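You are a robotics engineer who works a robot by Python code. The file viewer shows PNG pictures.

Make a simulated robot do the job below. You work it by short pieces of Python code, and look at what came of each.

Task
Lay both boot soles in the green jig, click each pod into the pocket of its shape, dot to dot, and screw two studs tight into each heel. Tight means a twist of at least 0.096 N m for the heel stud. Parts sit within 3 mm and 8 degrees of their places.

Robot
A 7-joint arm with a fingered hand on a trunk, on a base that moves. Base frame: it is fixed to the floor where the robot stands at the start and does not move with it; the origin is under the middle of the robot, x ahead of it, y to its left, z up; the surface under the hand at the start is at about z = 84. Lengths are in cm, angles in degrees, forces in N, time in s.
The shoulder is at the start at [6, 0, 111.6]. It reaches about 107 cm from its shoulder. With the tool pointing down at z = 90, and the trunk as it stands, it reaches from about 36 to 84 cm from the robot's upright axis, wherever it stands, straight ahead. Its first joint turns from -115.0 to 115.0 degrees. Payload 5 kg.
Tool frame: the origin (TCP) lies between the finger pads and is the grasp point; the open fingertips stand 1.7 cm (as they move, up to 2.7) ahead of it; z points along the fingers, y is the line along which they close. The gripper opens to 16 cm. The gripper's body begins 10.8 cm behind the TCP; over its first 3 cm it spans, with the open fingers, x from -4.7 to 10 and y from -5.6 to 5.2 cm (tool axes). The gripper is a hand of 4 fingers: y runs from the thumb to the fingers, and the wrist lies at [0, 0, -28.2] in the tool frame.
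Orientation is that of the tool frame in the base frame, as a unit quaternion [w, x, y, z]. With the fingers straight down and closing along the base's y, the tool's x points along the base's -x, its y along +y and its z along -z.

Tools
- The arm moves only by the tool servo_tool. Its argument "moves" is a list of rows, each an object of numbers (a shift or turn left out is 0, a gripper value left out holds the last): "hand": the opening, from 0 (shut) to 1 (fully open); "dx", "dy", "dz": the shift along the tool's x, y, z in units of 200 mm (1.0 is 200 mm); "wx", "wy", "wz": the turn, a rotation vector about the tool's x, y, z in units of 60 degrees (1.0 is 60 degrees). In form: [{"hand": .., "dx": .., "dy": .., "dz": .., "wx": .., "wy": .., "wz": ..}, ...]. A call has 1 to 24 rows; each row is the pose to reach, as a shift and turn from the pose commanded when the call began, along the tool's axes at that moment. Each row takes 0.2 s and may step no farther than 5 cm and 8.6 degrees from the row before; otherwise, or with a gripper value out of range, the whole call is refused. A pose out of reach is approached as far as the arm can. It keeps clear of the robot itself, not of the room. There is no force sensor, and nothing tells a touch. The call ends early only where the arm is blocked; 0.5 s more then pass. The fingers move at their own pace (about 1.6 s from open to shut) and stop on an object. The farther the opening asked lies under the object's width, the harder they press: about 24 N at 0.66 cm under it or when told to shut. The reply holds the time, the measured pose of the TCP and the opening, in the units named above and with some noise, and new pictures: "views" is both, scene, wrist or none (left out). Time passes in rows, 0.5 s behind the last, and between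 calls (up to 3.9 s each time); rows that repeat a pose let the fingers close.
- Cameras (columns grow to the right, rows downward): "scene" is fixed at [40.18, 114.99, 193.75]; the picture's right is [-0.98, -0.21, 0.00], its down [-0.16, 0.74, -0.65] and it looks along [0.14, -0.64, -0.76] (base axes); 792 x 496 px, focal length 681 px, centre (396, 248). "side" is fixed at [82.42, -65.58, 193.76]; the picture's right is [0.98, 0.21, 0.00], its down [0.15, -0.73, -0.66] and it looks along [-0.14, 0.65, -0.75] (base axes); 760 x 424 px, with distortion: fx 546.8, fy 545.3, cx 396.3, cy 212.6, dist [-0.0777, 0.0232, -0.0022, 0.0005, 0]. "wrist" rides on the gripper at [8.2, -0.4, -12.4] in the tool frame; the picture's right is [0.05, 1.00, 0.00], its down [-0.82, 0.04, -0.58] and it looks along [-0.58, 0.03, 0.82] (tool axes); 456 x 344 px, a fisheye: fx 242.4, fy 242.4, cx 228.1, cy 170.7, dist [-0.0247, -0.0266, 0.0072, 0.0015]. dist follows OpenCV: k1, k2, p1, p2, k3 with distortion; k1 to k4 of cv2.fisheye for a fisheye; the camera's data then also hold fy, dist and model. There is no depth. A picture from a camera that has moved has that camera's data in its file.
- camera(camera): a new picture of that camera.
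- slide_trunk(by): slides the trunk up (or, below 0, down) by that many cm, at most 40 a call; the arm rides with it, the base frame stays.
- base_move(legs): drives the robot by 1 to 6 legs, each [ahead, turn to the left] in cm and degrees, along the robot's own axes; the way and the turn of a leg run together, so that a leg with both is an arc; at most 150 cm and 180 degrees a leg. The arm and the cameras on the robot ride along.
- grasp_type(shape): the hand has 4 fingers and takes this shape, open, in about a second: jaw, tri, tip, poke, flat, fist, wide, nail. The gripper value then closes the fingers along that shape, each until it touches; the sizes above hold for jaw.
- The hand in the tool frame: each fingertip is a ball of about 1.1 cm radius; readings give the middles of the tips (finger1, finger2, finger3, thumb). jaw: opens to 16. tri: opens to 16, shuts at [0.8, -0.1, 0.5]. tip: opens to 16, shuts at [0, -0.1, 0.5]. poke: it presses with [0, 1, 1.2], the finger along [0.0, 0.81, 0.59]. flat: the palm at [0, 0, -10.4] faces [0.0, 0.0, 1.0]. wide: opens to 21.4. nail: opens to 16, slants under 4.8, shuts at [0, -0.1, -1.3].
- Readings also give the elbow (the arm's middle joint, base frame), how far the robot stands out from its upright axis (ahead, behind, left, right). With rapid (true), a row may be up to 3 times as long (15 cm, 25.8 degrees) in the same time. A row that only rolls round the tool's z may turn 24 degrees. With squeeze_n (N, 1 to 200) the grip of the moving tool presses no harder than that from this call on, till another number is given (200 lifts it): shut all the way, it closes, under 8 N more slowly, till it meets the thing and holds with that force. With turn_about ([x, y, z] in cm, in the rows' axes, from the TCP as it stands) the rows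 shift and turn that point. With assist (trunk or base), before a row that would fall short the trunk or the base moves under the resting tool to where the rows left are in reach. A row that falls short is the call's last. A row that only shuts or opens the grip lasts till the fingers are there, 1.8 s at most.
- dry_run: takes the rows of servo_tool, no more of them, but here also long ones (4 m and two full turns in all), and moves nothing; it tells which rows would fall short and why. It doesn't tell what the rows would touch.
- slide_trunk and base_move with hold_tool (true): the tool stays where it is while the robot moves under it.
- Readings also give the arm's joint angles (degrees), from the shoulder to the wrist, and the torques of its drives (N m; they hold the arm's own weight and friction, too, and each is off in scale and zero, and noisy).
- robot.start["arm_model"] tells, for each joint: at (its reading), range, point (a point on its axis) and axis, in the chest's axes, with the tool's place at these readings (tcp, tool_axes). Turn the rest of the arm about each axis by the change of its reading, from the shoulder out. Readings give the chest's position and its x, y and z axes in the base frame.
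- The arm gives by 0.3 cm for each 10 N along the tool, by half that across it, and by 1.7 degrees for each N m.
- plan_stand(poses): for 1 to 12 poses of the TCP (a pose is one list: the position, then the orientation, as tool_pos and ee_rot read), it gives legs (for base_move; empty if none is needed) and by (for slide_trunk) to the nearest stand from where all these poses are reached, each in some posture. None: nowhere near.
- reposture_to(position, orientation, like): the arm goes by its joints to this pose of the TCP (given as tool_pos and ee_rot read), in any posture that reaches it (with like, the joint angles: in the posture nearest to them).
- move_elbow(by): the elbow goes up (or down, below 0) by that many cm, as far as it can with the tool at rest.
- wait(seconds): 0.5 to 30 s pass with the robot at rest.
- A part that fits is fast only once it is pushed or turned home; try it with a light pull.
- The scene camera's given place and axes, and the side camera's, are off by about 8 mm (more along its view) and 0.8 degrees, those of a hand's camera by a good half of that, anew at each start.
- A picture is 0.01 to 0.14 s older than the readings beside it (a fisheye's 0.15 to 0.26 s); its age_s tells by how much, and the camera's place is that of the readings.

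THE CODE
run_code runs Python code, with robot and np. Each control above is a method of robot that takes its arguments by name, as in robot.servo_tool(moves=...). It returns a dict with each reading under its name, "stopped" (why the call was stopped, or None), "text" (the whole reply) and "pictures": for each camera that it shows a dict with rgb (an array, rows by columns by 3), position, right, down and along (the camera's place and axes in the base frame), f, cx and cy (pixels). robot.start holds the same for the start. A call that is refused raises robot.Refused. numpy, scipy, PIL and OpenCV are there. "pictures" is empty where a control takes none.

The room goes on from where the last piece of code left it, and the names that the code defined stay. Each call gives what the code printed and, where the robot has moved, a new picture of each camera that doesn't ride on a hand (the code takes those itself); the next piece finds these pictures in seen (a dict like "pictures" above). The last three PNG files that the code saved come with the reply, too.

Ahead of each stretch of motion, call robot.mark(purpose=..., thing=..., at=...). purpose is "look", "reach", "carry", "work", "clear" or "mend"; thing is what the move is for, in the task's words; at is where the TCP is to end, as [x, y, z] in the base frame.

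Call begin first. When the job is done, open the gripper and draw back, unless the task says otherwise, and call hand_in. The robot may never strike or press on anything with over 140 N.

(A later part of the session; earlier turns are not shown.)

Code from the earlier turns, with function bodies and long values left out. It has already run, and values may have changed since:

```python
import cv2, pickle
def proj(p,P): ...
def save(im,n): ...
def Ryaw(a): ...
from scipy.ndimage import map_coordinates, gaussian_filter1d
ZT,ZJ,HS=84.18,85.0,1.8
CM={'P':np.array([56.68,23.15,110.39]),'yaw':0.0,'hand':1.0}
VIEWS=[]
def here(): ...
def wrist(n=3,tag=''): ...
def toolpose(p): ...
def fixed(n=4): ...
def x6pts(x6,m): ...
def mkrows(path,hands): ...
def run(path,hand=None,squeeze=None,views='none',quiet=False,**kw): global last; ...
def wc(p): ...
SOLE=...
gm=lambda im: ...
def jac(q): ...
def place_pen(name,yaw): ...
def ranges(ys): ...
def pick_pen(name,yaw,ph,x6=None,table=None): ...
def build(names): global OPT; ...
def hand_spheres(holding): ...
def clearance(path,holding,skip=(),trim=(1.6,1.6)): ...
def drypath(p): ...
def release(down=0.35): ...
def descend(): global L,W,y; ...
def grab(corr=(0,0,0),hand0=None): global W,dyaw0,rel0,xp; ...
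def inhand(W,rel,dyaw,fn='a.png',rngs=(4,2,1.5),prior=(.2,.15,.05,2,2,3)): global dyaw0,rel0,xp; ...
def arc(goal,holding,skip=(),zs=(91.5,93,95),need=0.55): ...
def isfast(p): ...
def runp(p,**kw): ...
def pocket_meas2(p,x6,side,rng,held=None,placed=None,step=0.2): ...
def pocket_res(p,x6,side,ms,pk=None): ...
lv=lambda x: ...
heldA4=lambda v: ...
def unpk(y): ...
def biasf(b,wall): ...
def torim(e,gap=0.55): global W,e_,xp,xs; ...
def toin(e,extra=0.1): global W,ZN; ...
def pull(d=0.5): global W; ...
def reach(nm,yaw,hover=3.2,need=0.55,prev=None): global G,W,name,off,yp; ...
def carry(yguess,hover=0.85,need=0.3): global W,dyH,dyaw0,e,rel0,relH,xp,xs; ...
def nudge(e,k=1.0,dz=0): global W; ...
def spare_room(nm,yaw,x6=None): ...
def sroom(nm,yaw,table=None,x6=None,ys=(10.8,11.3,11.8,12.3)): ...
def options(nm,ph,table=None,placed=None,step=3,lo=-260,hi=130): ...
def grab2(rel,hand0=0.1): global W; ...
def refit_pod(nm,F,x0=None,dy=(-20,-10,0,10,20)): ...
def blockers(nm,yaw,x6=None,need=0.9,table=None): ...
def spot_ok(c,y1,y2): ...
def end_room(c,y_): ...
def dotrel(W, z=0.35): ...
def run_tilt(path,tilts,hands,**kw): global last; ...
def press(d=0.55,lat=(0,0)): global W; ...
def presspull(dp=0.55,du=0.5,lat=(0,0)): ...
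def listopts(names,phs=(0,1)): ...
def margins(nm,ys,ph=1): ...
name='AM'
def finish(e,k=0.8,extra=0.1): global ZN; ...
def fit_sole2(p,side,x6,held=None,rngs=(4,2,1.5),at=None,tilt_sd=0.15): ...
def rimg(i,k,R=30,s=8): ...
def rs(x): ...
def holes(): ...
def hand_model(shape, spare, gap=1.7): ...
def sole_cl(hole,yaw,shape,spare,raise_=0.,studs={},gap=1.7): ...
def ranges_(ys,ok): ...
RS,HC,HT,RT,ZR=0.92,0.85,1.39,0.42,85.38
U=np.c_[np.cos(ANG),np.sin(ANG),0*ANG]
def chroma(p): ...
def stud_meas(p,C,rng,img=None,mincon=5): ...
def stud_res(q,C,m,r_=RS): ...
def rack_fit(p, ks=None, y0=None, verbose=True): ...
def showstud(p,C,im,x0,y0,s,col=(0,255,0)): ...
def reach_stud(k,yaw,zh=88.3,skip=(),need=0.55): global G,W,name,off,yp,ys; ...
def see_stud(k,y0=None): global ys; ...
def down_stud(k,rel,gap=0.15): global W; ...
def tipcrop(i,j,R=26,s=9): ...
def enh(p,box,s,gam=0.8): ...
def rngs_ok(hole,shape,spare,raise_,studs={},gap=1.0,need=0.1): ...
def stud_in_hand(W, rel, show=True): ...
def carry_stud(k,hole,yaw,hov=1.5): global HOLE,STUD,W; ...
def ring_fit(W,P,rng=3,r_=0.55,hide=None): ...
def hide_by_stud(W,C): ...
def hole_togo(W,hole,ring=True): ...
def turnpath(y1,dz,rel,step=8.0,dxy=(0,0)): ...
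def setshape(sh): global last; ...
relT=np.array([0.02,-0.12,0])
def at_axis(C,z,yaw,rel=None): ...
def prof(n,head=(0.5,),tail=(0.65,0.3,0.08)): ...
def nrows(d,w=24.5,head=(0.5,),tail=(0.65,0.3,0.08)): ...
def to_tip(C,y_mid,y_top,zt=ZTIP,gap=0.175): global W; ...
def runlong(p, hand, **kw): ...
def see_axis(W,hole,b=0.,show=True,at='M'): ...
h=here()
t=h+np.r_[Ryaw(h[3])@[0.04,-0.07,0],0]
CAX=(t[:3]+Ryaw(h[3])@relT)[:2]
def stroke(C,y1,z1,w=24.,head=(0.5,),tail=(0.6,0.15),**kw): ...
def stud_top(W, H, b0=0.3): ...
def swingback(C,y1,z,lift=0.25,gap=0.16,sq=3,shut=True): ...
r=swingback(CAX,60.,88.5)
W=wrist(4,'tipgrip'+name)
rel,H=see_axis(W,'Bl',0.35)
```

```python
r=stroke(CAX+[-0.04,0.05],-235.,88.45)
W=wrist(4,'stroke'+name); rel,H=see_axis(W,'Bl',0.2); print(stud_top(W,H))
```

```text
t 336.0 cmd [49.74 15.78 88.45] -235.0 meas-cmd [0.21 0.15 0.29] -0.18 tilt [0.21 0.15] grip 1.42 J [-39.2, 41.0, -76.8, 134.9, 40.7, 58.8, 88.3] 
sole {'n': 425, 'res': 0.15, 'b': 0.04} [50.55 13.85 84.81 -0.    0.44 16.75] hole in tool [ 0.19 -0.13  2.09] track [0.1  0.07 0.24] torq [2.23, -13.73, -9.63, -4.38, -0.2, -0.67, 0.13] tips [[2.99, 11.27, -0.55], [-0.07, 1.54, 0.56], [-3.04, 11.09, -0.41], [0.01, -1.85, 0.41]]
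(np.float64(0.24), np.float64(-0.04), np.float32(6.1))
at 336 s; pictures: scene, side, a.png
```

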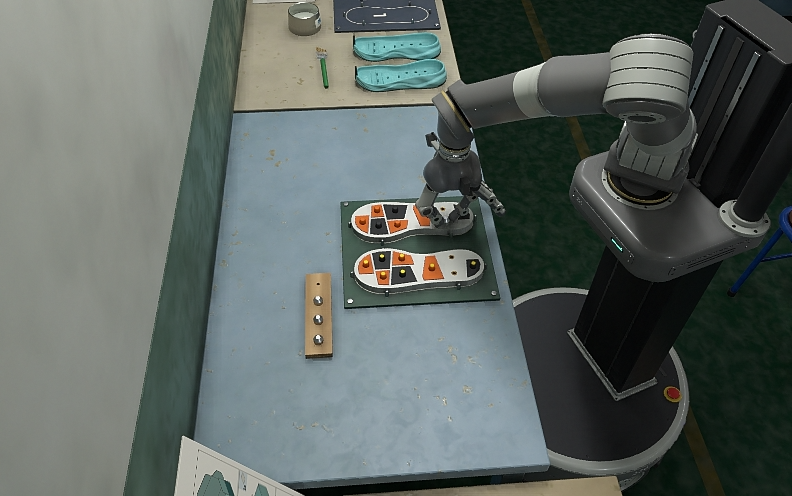

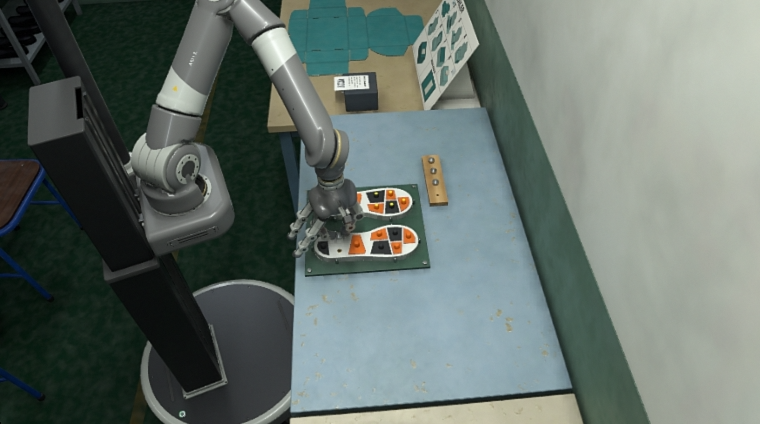

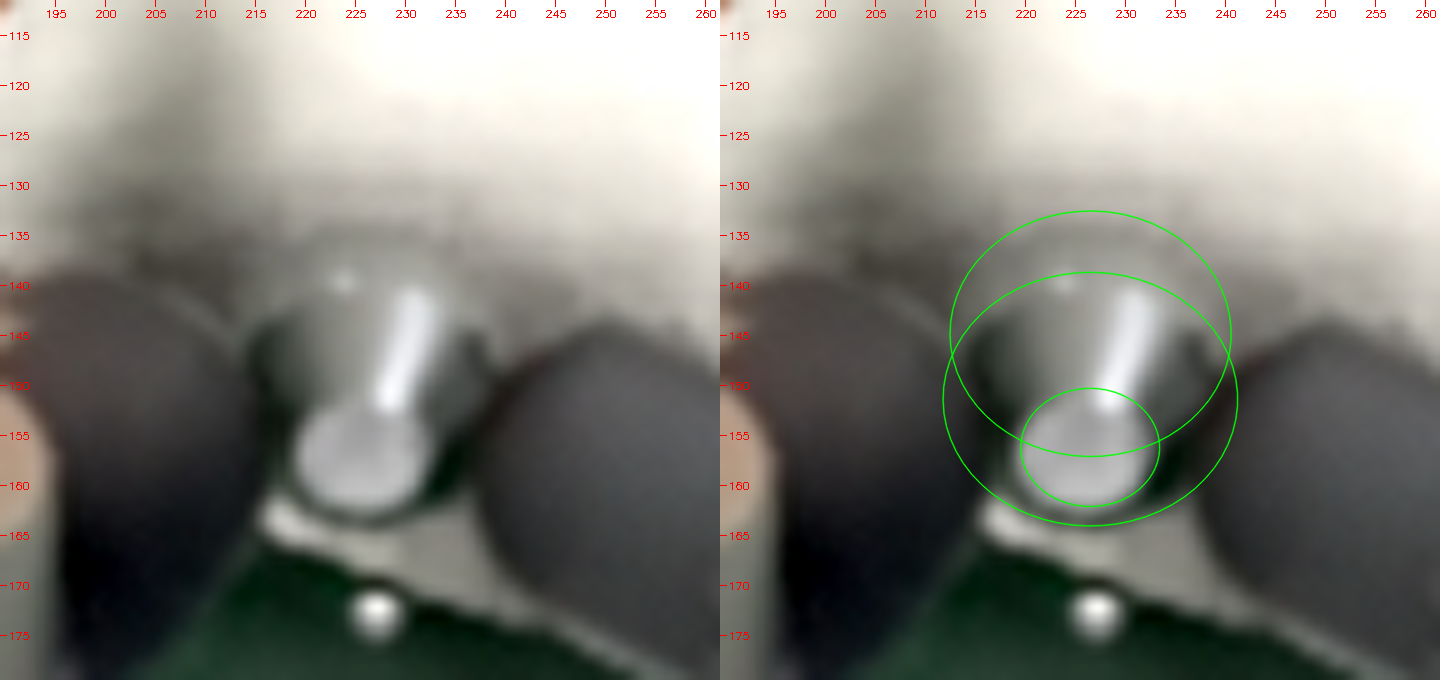

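```python
def stud_top(W,H):
    q=wc(W); g=W['rgb'].astype(np.float32).mean(2); R=toolpose(W)[1]; best_=None
    def sc(b,dy):
        C=H+[0,0,b+HT]+R@[0,dy,0]; a=proj(q,C+0.33*U); c=proj(q,C+0.49*U)
        d=map_coordinates(g,[a[:,1],a[:,0]],order=1)-map_coordinates(g,[c[:,1],c[:,0]],order=1); return np.mean(np.sqrt(np.abs(d)))
    G_=[(sc(b,dy),b,dy) for b in np.arange(-0.3,0.85,0.04) for dy in np.arange(-0.16,0.17,0.04)]; _,b0,d0=max(G_)
    G_=np.array([(sc(b,dy),b,dy) for b in b0+np.arange(-0.08,0.081,0.01) for dy in d0+np.arange(-0.04,0.041,0.01)]); w=np.exp((G_[:,0]-G_[:,0].max())/0.04)
    return np.round([w@G_[:,1]/w.sum(),w@G_[:,2]/w.sum(),G_[:,0].max()],2)
for p_ in VIEWS[-5:]:
    xs,inf=fit_sole2(p_,'B',SOLE['B'],at='M',tilt_sd=0.3); print(p_['tag'],p_['cmd'][3],stud_top(p_,x6pts(xs,[-0.02,2.09,HS])),xs[3:].round(2))
r=swingback(CAX,60.,88.4,lift=0.3); W=wrist(4,'tipgrip'+name); rel,H=see_axis(W,'Bl',0.2); print(stud_top(W,H))
```

```text
tipS0 60.0 [ 0.43 -0.    5.91] [-0.11 -0.12 17.24]
tipgripS0 60.0 [ 0.46 -0.    6.  ] [-0.03 -0.07 17.02]
strokeS0 -235.0 [ 0.32 -0.02  6.24] [-0.07  0.61 16.51]
tipgripS0 60.0 [ 0.34 -0.    6.28] [-0.05 -0.13 16.5 ]
strokeS0 -235.0 [ 0.23 -0.02  6.06] [ 0.01  0.46 16.75]
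t 341.2 cmd [49.8  15.86 88.4 ] 60.0 meas-cmd [0.1  0.11 0.11] -0.15 tilt [0.04 0.16] grip 1.29 J [18.6, 14.1, -8.6, 134.8, -5.1, 36.2, -153.6] 
sole {'n': 109, 'res': 0.14, 'b': -0.07} [50.76 13.93 84.76 -0.01 -0.04 16.65] hole in tool [ 0.   -0.15  1.91] track [0.15 0.04 0.09] torq [0.43, -17.94, 0.41, -6.52, 0.32, 0.44, 0.15] tips [[3.05, 11.19, -0.4], [-0.02, 1.6, 0.58], [-3.01, 11.39, -0.54], [0.07, -2.0, 0.43]]
[ 0.28 -0.    6.63]
at 341 s; pictures: scene, side, a.png
```

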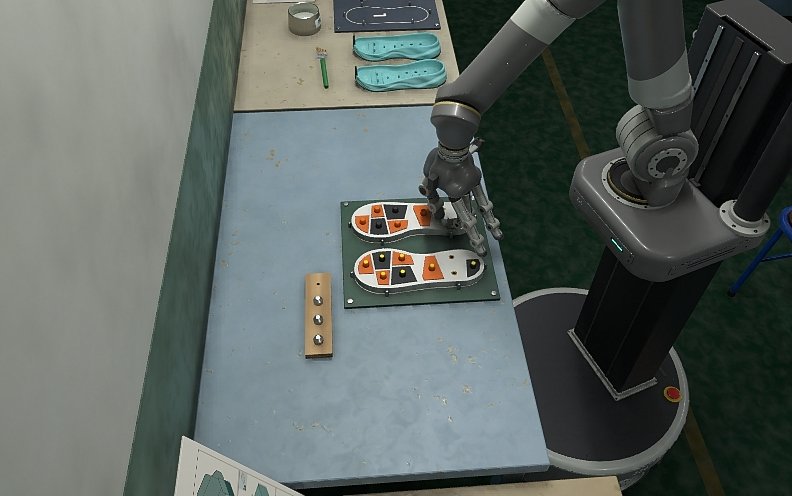

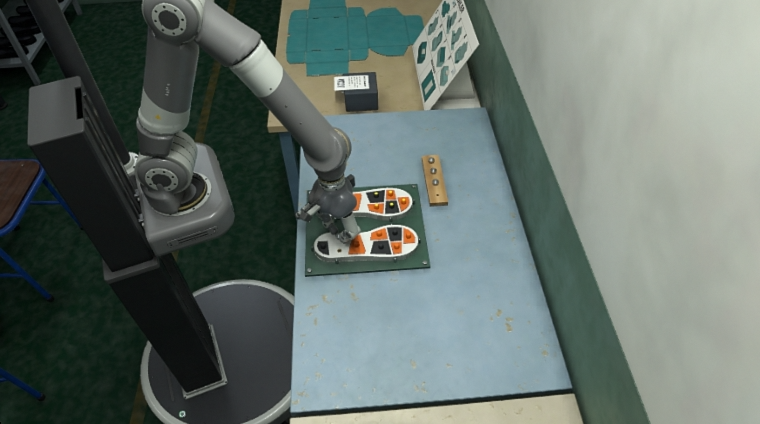

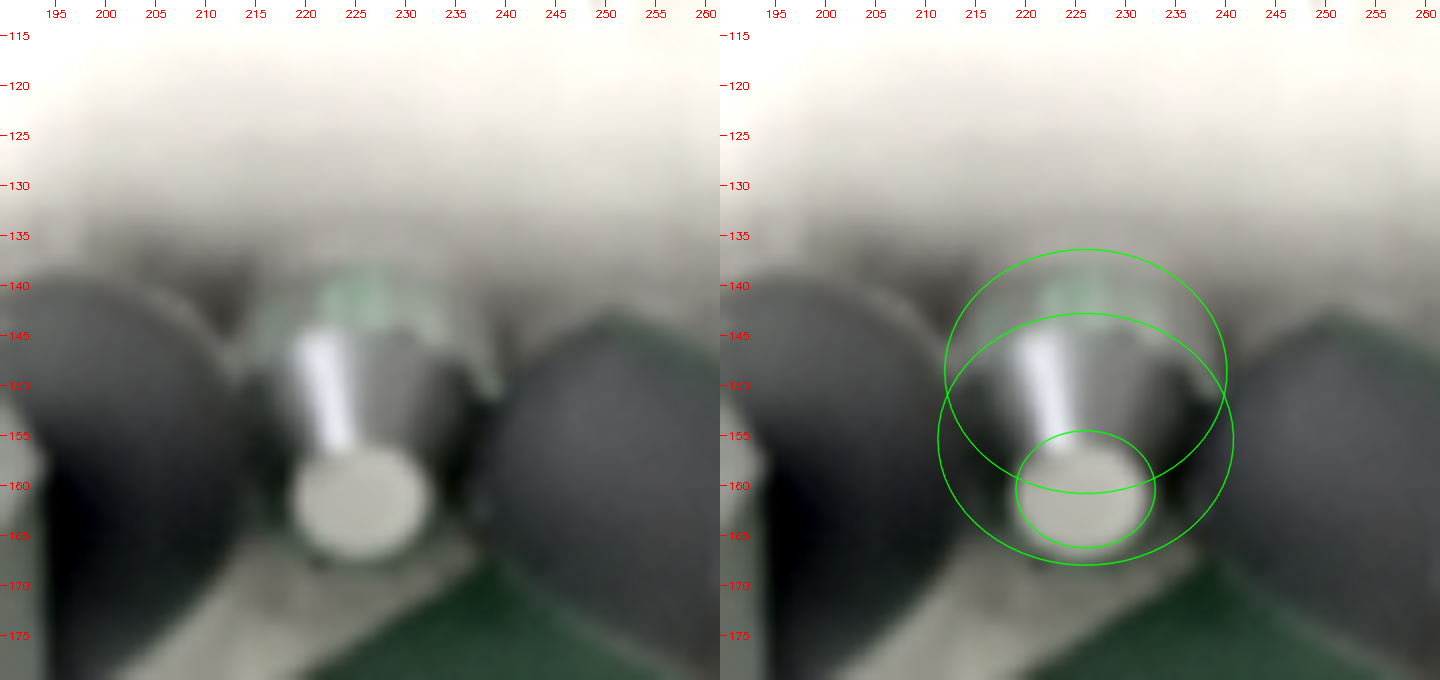

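```python
print(min(sole_cl('Bl',y,'tip','half',0.0,{},1.3) for y in range(-290,-230,3)))
t=robot.dry_run(moves=mkrows(np.array([at_axis(CAX,88.4,y) for y in range(40,-291,-30)]),[0.]*12)); print(t['text'])
assert 'every row' in t['text']
r=stroke(CAX+[0.02,-0.02],-280.,88.35)
W=wrist(4,'stroke'+name); rel,H=see_axis(W,'Bl',0.15); print(stud_top(W,H)); print(r['text'])
```

```text
(np.float64(0.7001516786482522), 'pin')
every row is in reach
fingertips at the last pose, as now bent (base frame): [[38.3, 16.9, 88.8], [48.3, 16.4, 87.8], [40.1, 22.6, 89.0], [51.7, 15.2, 88.0]]
t 344.7 cmd [49.8  15.8  88.35] -280.0 meas-cmd [0.04 0.06 0.22] -0.23 tilt [ 0.15 -0.18] grip 1.39 J [-42.4, 54.4, -84.0, 134.8, 46.2, 72.7, 121.6] 
sole {'n': 324, 'res': 0.17, 'b': 0.01} [50.44 13.94 84.75 -0.03  0.2  12.2 ] hole in tool [-0.07 -0.11  2.04] track [0.07 0.05 0.21] torq [0.93, -16.86, -10.53, -4.47, 0.32, 0.06, 0.22] tips [[3.04, 11.13, -0.36], [0.03, 1.59, 0.58], [-3.02, 11.02, -0.41], [0.01, -1.97, 0.42]]
[0.36 0.01 4.52]
time: 344.7
tool_pos: [49.84, 15.86, 88.57]
ee_rot: [0.0, -0.641, 0.767, -0.002]
grip_width: 1.39
shape: tip
fingertips: [[3.04, 11.13, -0.36], [0.03, 1.59, 0.58], [-3.02, 11.02, -0.41], [0.01, -1.97, 0.42]]
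joint angles: [-42.4, 54.4, -84.0, 134.8, 46.2, 72.7, 121.6]
joint torques: [0.93, -16.86, -10.53, -4.47, 0.32, 0.06, 0.22]
elbow: [23.52, 40.11, 133.86]
joints allow a turn about the tool's z of: [110.0, -360.0]
trunk travel left (down, up): [-72.5, 26.5]
robot x, y, heading: [8.83, 6.18, 36.1]
stands out: [45.4, 30.2, 34.5, 34.5]
chest position: [8.58, 6.14, 111.61]
chest axes: [[0.8082, 0.5889, 0.0], [-0.5889, 0.8082, -0.0002], [-0.0001, 0.0001, 1.0]]
at 345 s; pictures: scene, side, a.png
```

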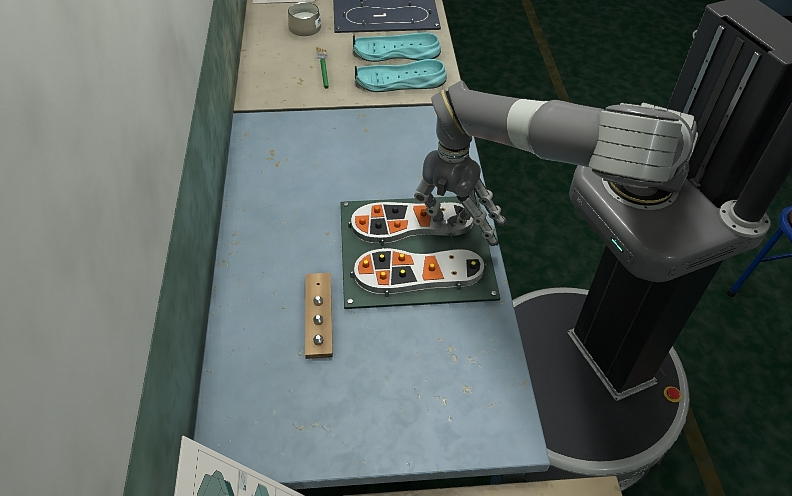

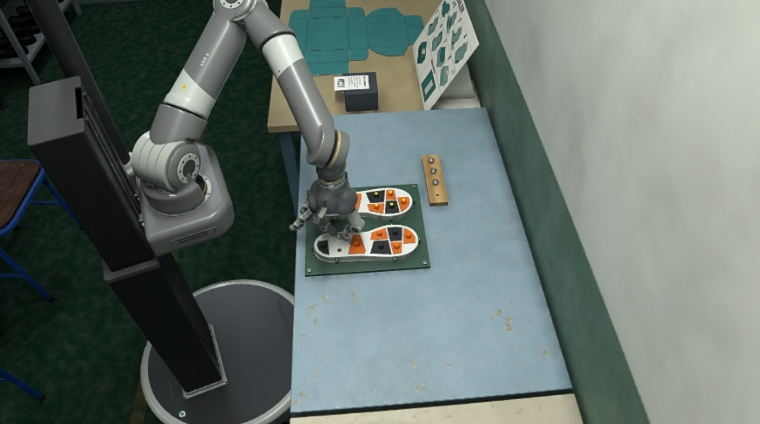

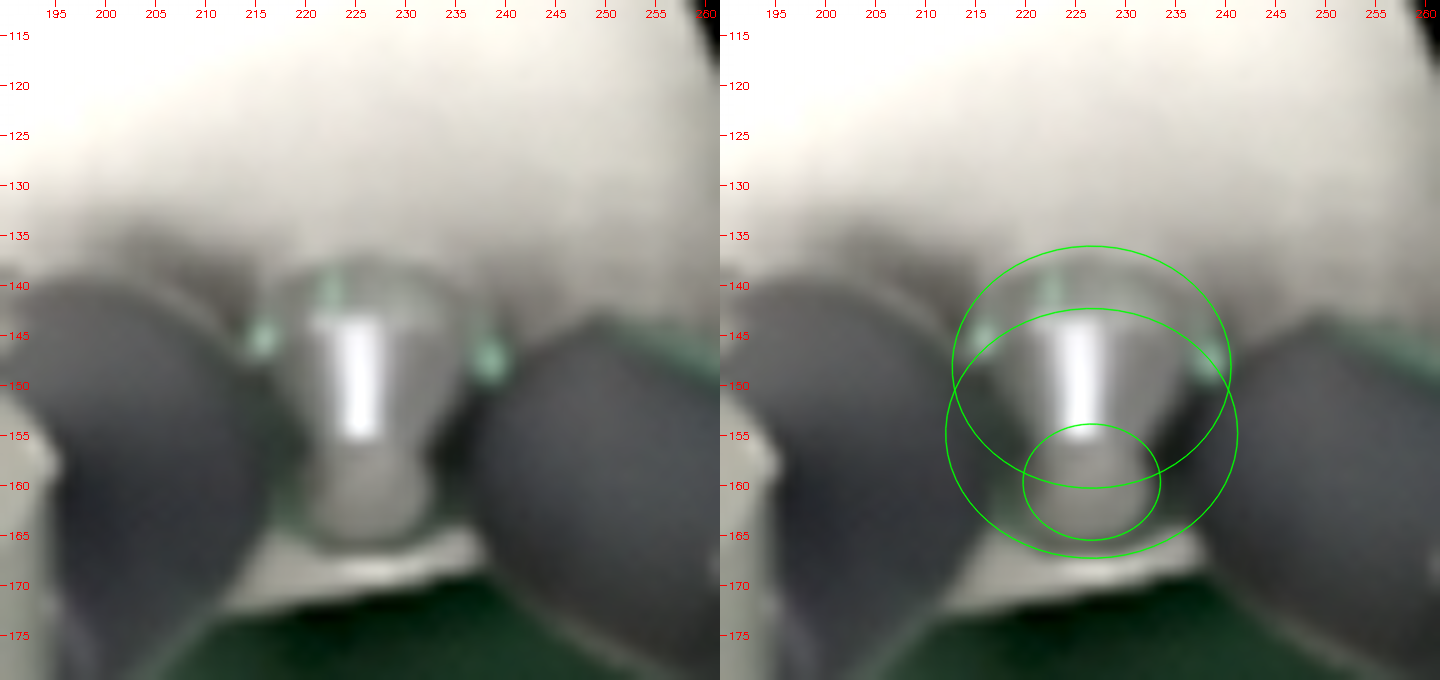

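```python
r=swingback(CAX,60.,88.4,lift=0.3); W=wrist(4,'tipgrip'+name); rel,H=see_axis(W,'Bl',0.15); print(stud_top(W,H))
```

```text
t 350.6 cmd [49.8  15.86 88.4 ] 60.0 meas-cmd [0.06 0.08 0.19] 0.0 tilt [-0.1  -0.06] grip 1.37 J [17.4, 14.3, -9.7, 134.8, -4.7, 36.3, -154.0] 
sole {'n': 127, 'res': 0.14, 'b': -0.04} [50.6  13.96 84.76 -0.01 -0.02 16.21] hole in tool [-0.05 -0.18  1.91] track [0.03 0.06 0.09] torq [0.62, -18.12, 0.64, -6.48, 0.23, 0.36, 0.12] tips [[3.09, 11.64, -0.82], [0.06, 1.65, 0.63], [-2.97, 11.46, -0.55], [-0.01, -1.97, 0.37]]
[0.21 0.   5.75]
at 351 s; pictures: scene, side, a.png
```

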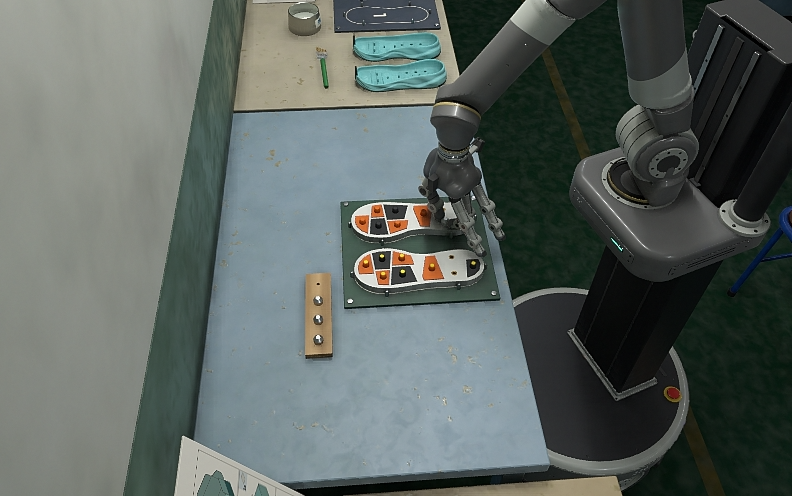

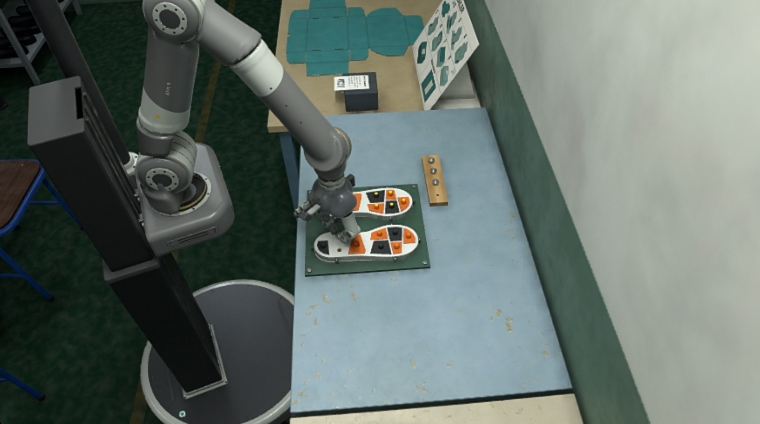

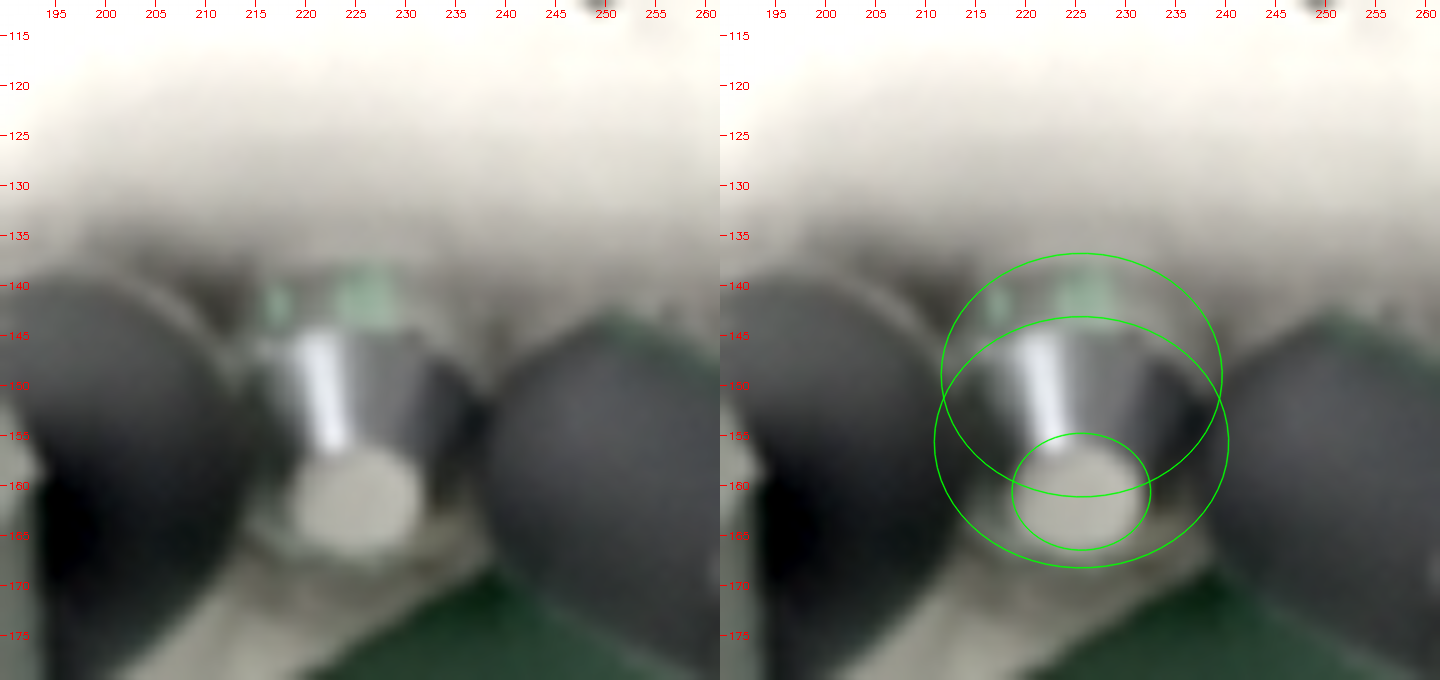

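```python
def facets(W,H,b):
    # unwrapped strip of the collar's near side and of the cone
    q=wc(W); v=(q['position']-H)[:2]; a0=np.arctan2(v[1],v[0]); an=a0-np.radians(np.arange(-75,75.1,0.5)); rows=[]
    for z,r_ in [(z,0.89) for z in np.linspace(-0.2,HC,40)]+[(HC+t*(HT-HC),0.89+t*(0.42-0.89)) for t in np.linspace(0,1,24)]:
        uv=proj(q,H+np.c_[r_*np.cos(an),r_*np.sin(an),np.full(len(an),b+z)]); rows.append(np.stack([map_coordinates(W['rgb'][...,c],[uv[:,1],uv[:,0]],order=3) for c in range(3)],-1))
    return np.array(rows)
def cycle(hole,y1=-225.,y0=60.,z=88.4,sq=3,b=0.1):
    global W,rel,H
    r=stroke(CAX+[0.02,-0.02],y1,z-0.04); print('   end of stroke',r['joint torques'][6],r['fingertips'])
    r=swingback(CAX,y0,z,lift=0.3,sq=sq); W=wrist(4,'tipgrip'+name); rel,H=see_axis(W,hole,b); o=stud_top(W,H); print('HEIGHT',o); return o
o=cycle('Bl')
```

```text
t 353.8 cmd [49.81 15.69 88.36] -225.0 meas-cmd [0.15 0.09 0.11] -0.54 tilt [0.09 0.21] grip 1.22 J [-38.6, 40.6, -76.0, 134.8, 40.7, 58.1, 78.9] 
   end of stroke 0.1 [[2.96, 11.03, -0.49], [0.06, 1.65, 0.63], [-2.99, 11.2, -0.28], [-0.06, -1.92, 0.33]]
t 359.9 cmd [49.8  15.86 88.4 ] 60.0 meas-cmd [0.1  0.08 0.13] 0.26 tilt [-0.06  0.1 ] grip 1.14 J [17.7, 14.2, -9.5, 134.8, -4.8, 36.4, -154.2] 
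sole {'n': 129, 'res': 0.15, 'b': -0.05} [50.45 13.76 84.79 -0.01  0.   15.94] hole in tool [ 0.01 -0.07  1.95] track [ 0.04 -0.03  0.11] torq [0.77, -16.48, 0.3, -6.12, 0.23, 0.37, 0.08] tips [[2.99, 11.18, -0.48], [0.06, 1.65, 0.63], [-3.1, 11.42, -0.59], [-0.01, -1.88, 0.51]]
HEIGHT [ 0.12 -0.01  6.29]
at 360 s; pictures: scene, side, a.png
```

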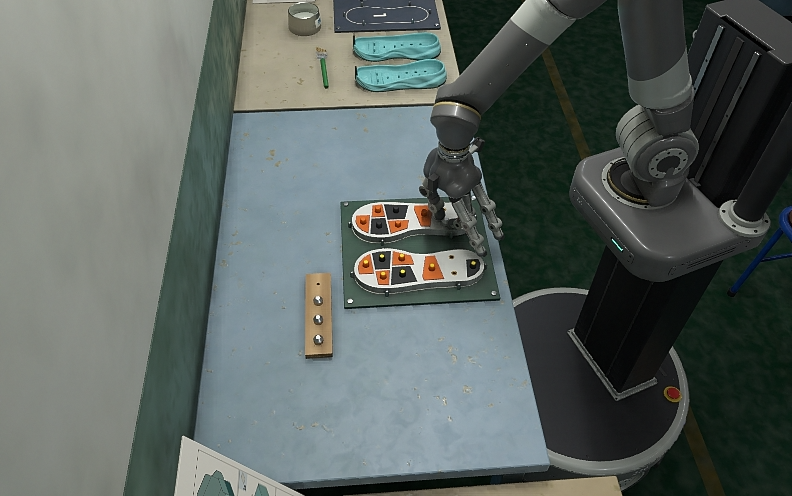

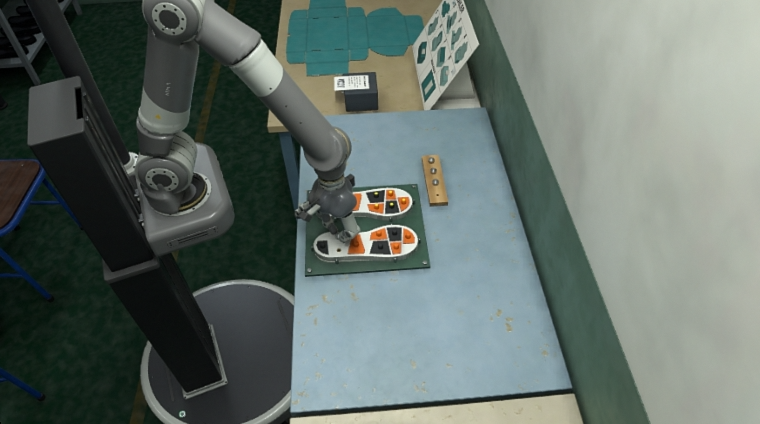

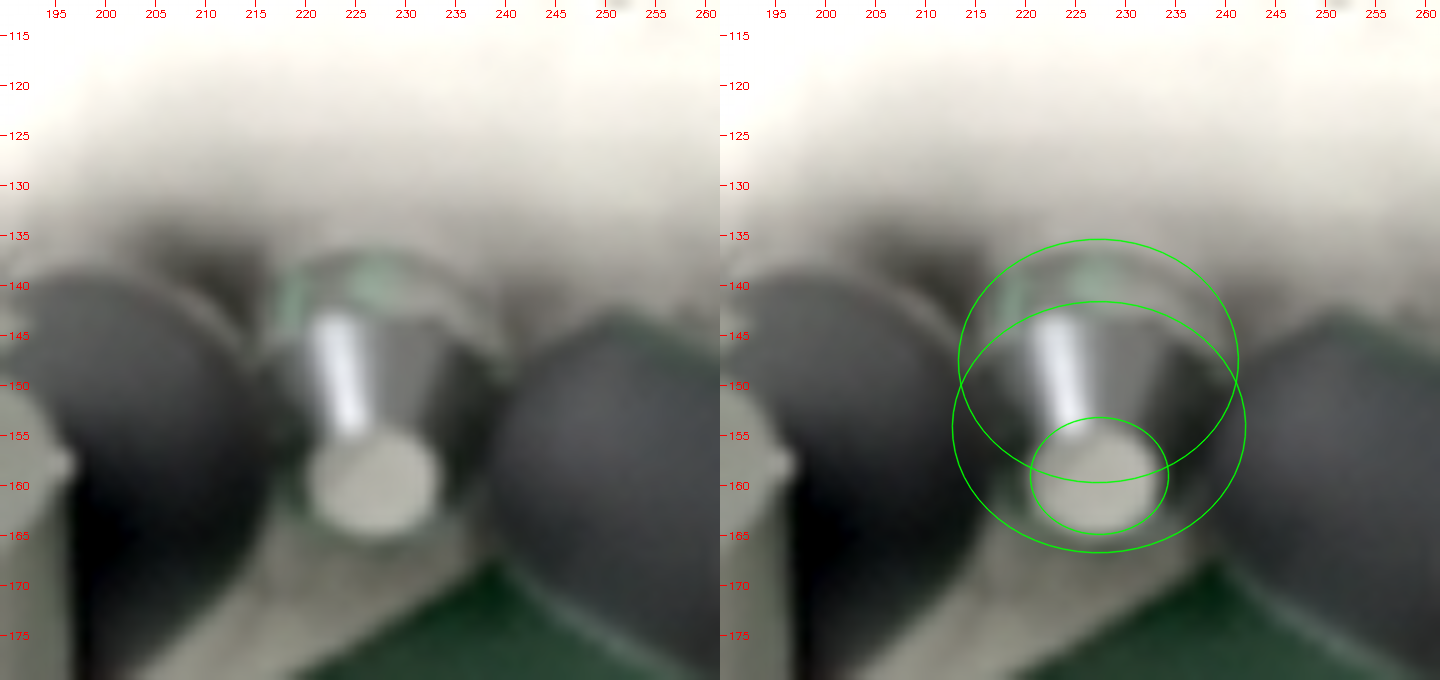

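```python
s2,d2=fixed(3)
for p in (s2,d2): xs,inf=fit_sole2(p,'B',SOLE['B'],at='M'); print(xs.round(2),inf)
o=cycle('Bl',b=0.03)
```

```text
[50.52 13.86 84.51 -0.06 -0.23 15.74] {'n': 445, 'res': 0.24, 'b': 0.11}
[50.56 13.73 84.83  0.09 -0.   15.9 ] {'n': 451, 'res': 0.15, 'b': -0.06}
t 363.2 cmd [49.81 15.69 88.36] -225.0 meas-cmd [ 0.02 -0.01  0.33] 0.08 tilt [-0.06  0.15] grip 1.06 J [-38.8, 41.0, -76.5, 134.9, 40.6, 58.7, 77.9] 
   end of stroke 0.06 [[2.93, 11.09, -0.41], [0.0, 1.47, 0.62], [-3.01, 10.99, -0.33], [0.06, -1.83, 0.44]]
t 368.9 cmd [49.8  15.86 88.4 ] 60.0 meas-cmd [ 0.11 -0.05  0.07] -0.16 tilt [-0.16  0.04] grip 1.17 J [17.3, 14.2, -10.1, 134.7, -4.5, 36.6, -154.4] 
sole {'n': 124, 'res': 0.15, 'b': -0.06} [50.51 13.84 84.68 -0.02 -0.04 16.55] hole in tool [ 0.09 -0.1   1.95] track [ 0.08 -0.05  0.06] torq [1.05, -17.44, 0.47, -6.14, 0.29, 0.48, 0.16] tips [[2.97, 11.34, -0.63], [0.07, 1.66, 0.58], [-2.94, 11.35, -0.47], [0.01, -1.93, 0.4]]
HEIGHT [ 0.07 -0.    5.52]
at 369 s; pictures: scene, side, a.png
```

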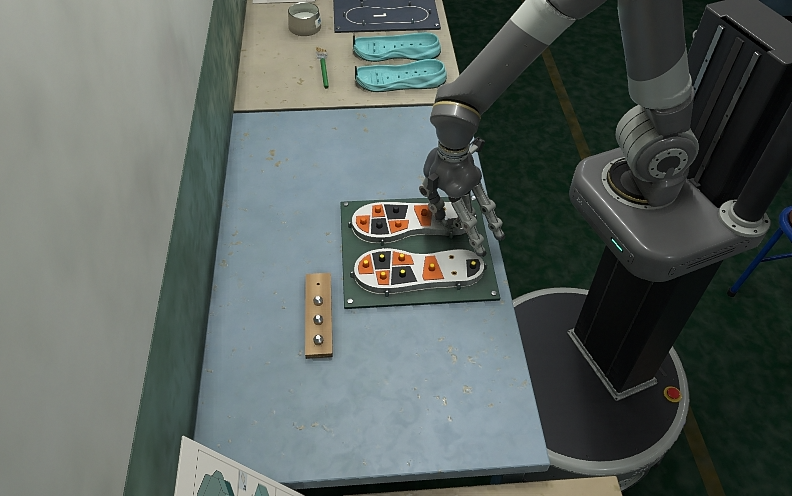

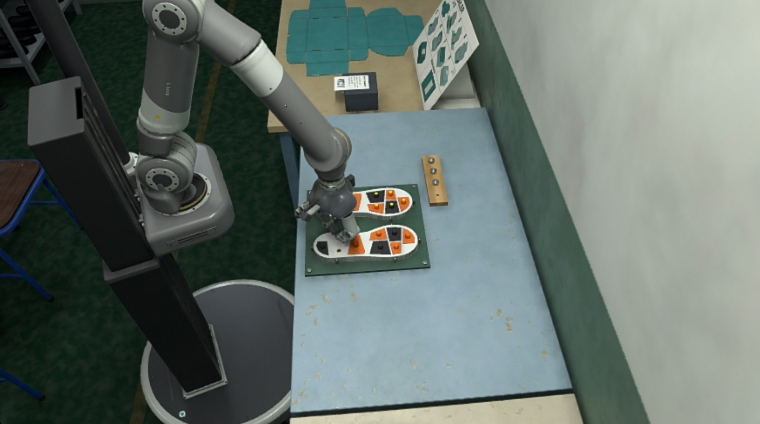

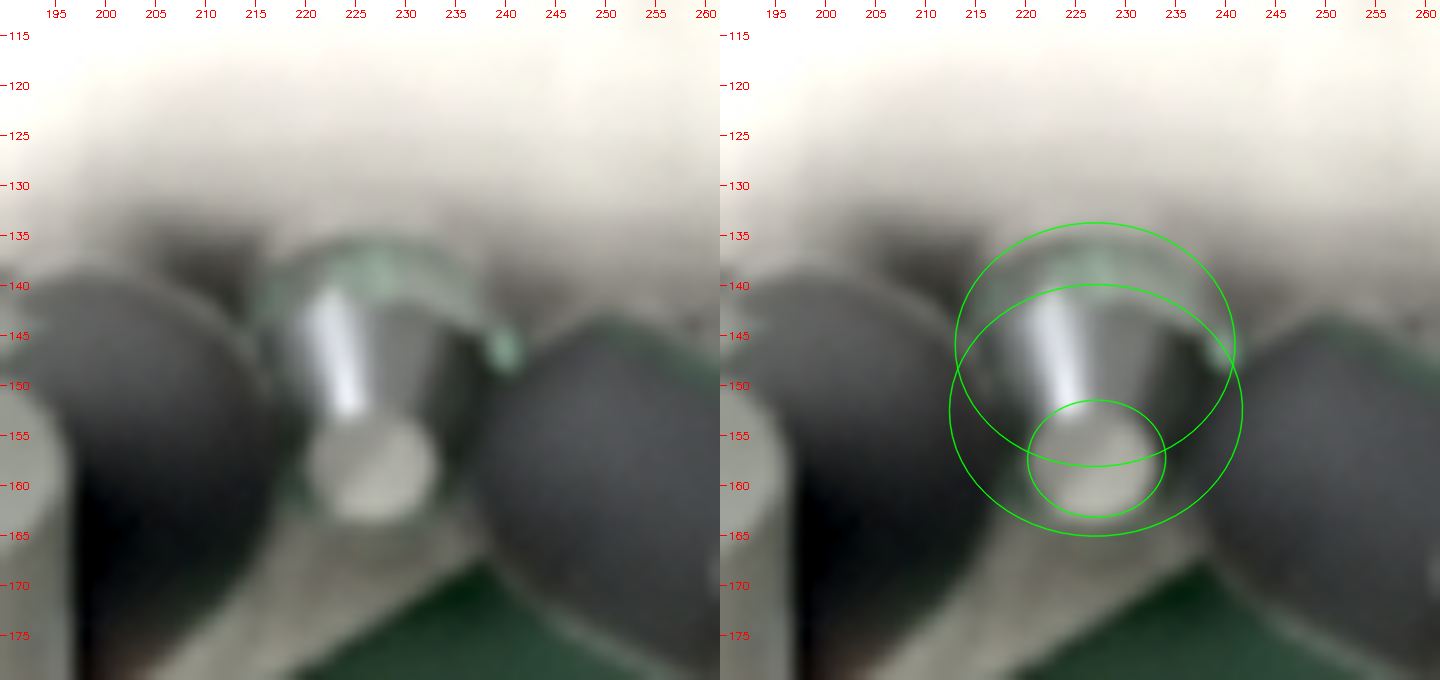

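```python
W0_=W; H0_=H
h=here(); r=run([h-[0,0,d,0] for d in (0.05,0.1,0.15,0.2,0.25)],hand=0,squeeze=9); print(r['fingertips'],r['joint torques'])
W=wrist(4,'hard'+name); rel,H=see_axis(W,'Bl',0.03); F=[facets(W,H,0.05)]
r=stroke(CAX,15.,88.1,w=10.,head=(0.6,),tail=(0.8,)); print(r['fingertips'],r['joint torques'])
W=wrist(4,'hard'+name); rel,H=see_axis(W,'Bl',0.03); F.append(facets(W,H,0.05)); print(stud_top(W,H))
save(cv2.resize(gm(np.vstack(F)),None,fx=3,fy=3),'b.png')
```

```text
t 370.2 cmd [49.8  15.86 88.15] 60.0 meas-cmd [ 0.12 -0.04  0.29] -0.15 tilt [-0.06  0.1 ] grip 1.13 J [17.2, 14.3, -10.1, 134.7, -4.5, 36.4, -154.2] 
[[3.06, 11.19, -0.54], [0.02, 1.56, 0.64], [-3.05, 10.89, -0.35], [0.03, -1.79, 0.37]] [1.11, -14.99, 1.11, -5.58, 0.29, 0.36, 0.06]
sole {'n': 128, 'res': 0.15, 'b': -0.05} [50.51 13.85 84.68 -0.01 -0.02 16.52] hole in tool [ 0.1  -0.09  1.93] track [ 0.09 -0.03  0.28] torq [1.11, -14.99, 1.11, -5.58, 0.29, 0.36, 0.06] tips [[3.06, 11.19, -0.54], [0.02, 1.56, 0.64], [-3.05, 10.89, -0.35], [0.03, -1.79, 0.37]]
t 371.8 cmd [49.88 15.9  88.1 ] 15.0 meas-cmd [ 0.18 -0.1   0.34] 0.17 tilt [0.31 0.27] grip 1.15 J [7.4, 15.2, -20.8, 134.5, 1.2, 36.5, -114.9] 
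[[3.02, 10.91, -0.3], [-0.07, 1.61, 0.63], [-3.05, 10.89, -0.35], [0.0, -1.71, 0.42]] [0.99, -14.51, 0.3, -3.2, 0.27, 1.38, 0.11]
sole {'n': 322, 'res': 0.19, 'b': -0.06} [50.38 13.7  84.7   0.21 -0.25 14.75] hole in tool [ 0.37 -0.05  1.9 ] track [ 0.26 -0.12  0.32] torq [0.99, -14.51, 0.3, -3.2, 0.27, 1.38, 0.11] tips [[3.02, 10.91, -0.3], [-0.07, 1.61, 0.63], [-3.05, 10.89, -0.35], [0.0, -1.71, 0.42]]
[ 0.14 -0.02  5.96]
at 372 s; pictures: scene, side, a.png, b.png
```

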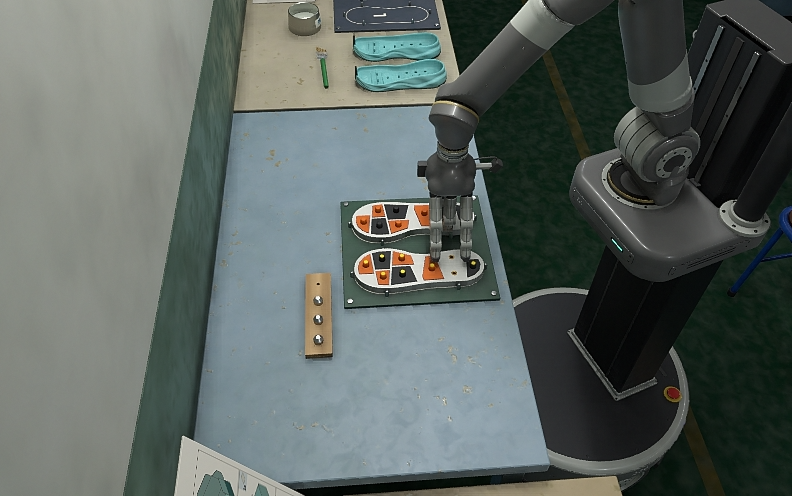

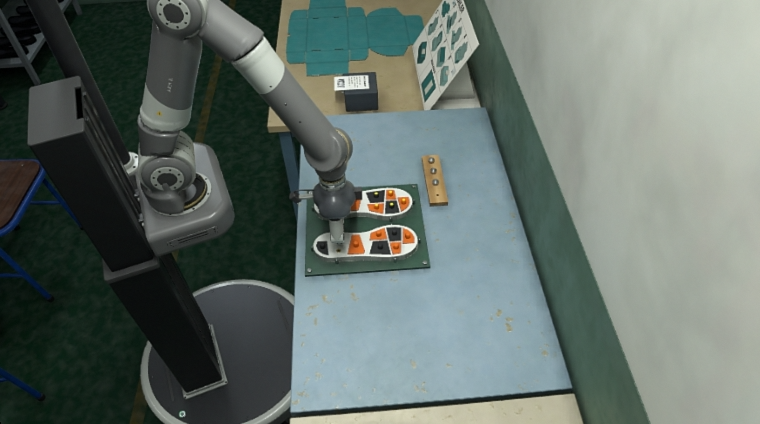

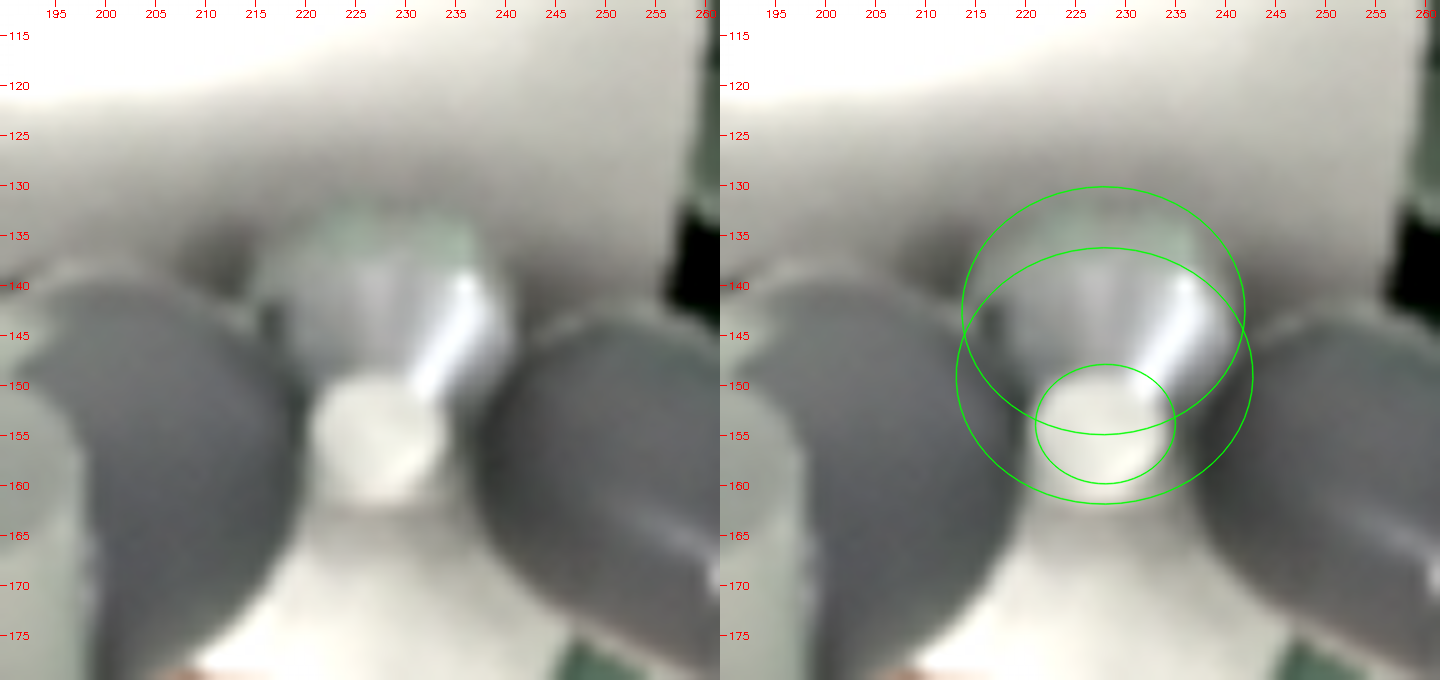

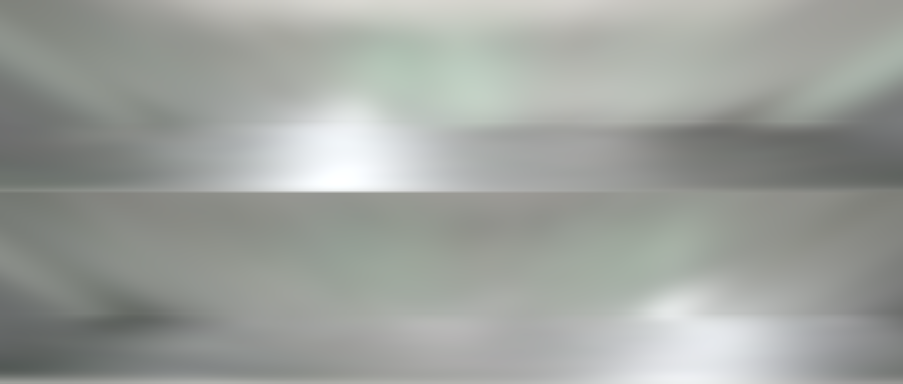

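```python
t=at_axis(CAX+[-0.03,0.03],88.47,15.); h=here()
r=run([h+[0,0,0.2,0],t,t,t,t],hand=[0.12,0.12,0,0,0],squeeze=3); W=wrist(4,'tipgrip'+name); rel,H=see_axis(W,'Bl',0.05); print(stud_top(W,H))
```

```text
t 373.8 cmd [49.85 15.93 88.47] 15.0 meas-cmd [ 0.08 -0.03  0.16] 0.06 tilt [-0.02  0.11] grip 1.25 J [7.3, 15.0, -20.8, 134.6, 1.0, 36.9, -114.8] 
sole {'n': 347, 'res': 0.19, 'b': -0.02} [50.47 13.79 84.78  0.03 -0.26 16.52] hole in tool [ 0.16 -0.17  2.03] track [ 0.1  -0.05  0.11] torq [0.22, -16.7, -0.07, -7.03, 0.3, 0.28, 0.05] tips [[3.06, 11.35, -0.55], [-0.05, 1.47, 0.61], [-3.03, 11.2, -0.5], [-0.02, -1.92, 0.33]]
[0.07 0.01 6.25]
at 374 s; pictures: scene, side, a.png
```

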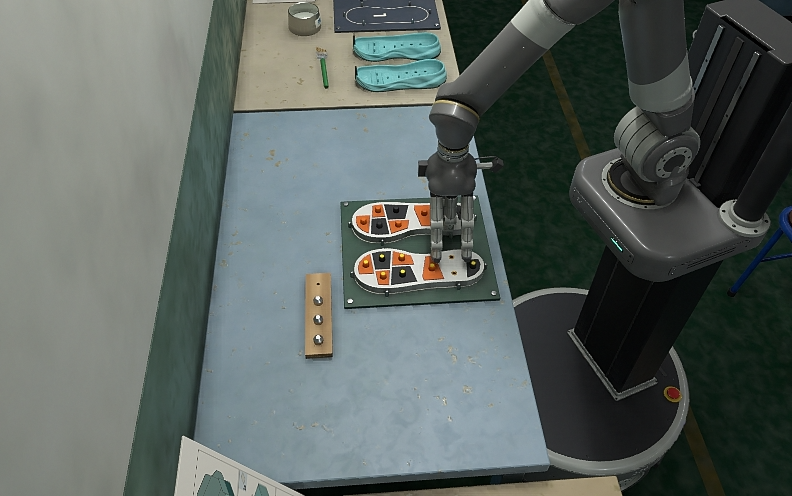

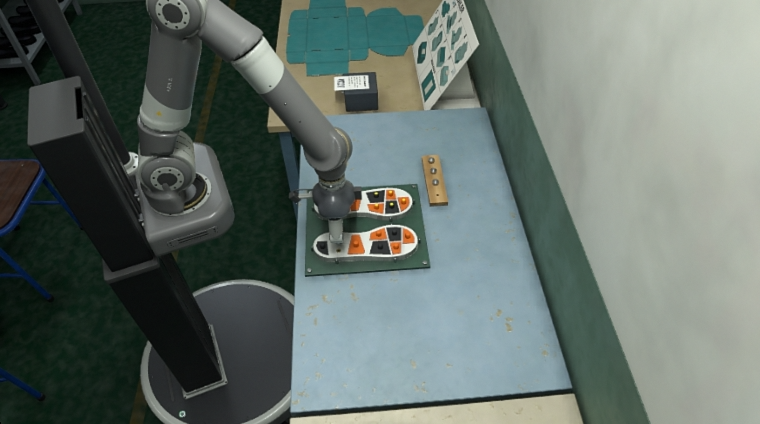

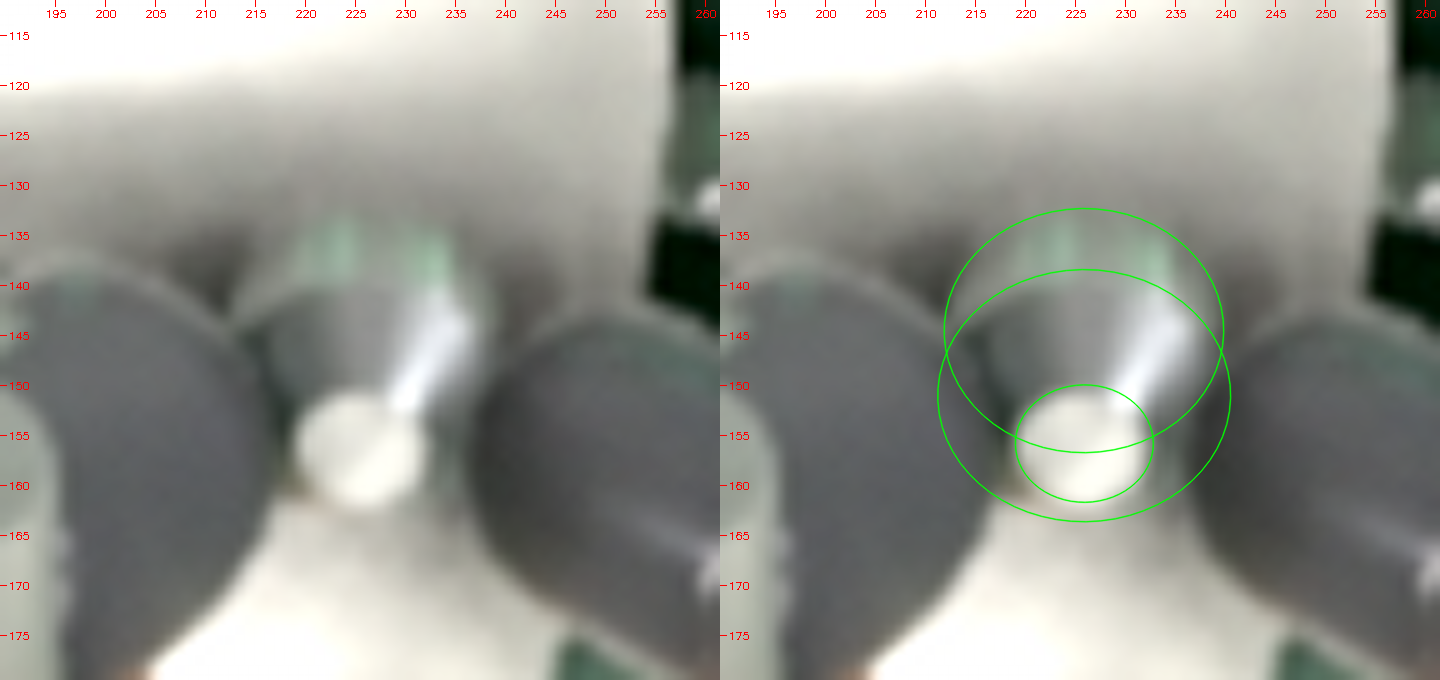

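```python
r=stroke(CAX,-222.,88.42,tail=(0.6,0.25,0.05))
W=wrist(4,'stroke'+name); rel,H=see_axis(W,'Bl',0.0); print(stud_top(W,H))
```

```text
t 376.6 cmd [49.8  15.7  88.42] -222.0 meas-cmd [ 0.12 -0.02  0.29] -0.2 tilt [0.19 0.17] grip 1.19 J [-38.9, 40.7, -76.6, 134.8, 40.4, 58.6, 75.5] 
sole {'n': 334, 'res': 0.13, 'b': 0.02} [50.54 13.84 84.84 -0.01  0.12 14.44] hole in tool [ 0.17 -0.13  2.1 ] track [0.08 0.01 0.29] torq [1.02, -14.78, -9.13, -5.08, 0.29, -0.14, -0.03] tips [[3.0, 10.96, -0.41], [-0.04, 1.35, 0.48], [-3.03, 11.06, -0.37], [-0.05, -1.74, 0.34]]
[ 0.05 -0.01  5.49]
at 377 s; pictures: scene, side, a.png
```

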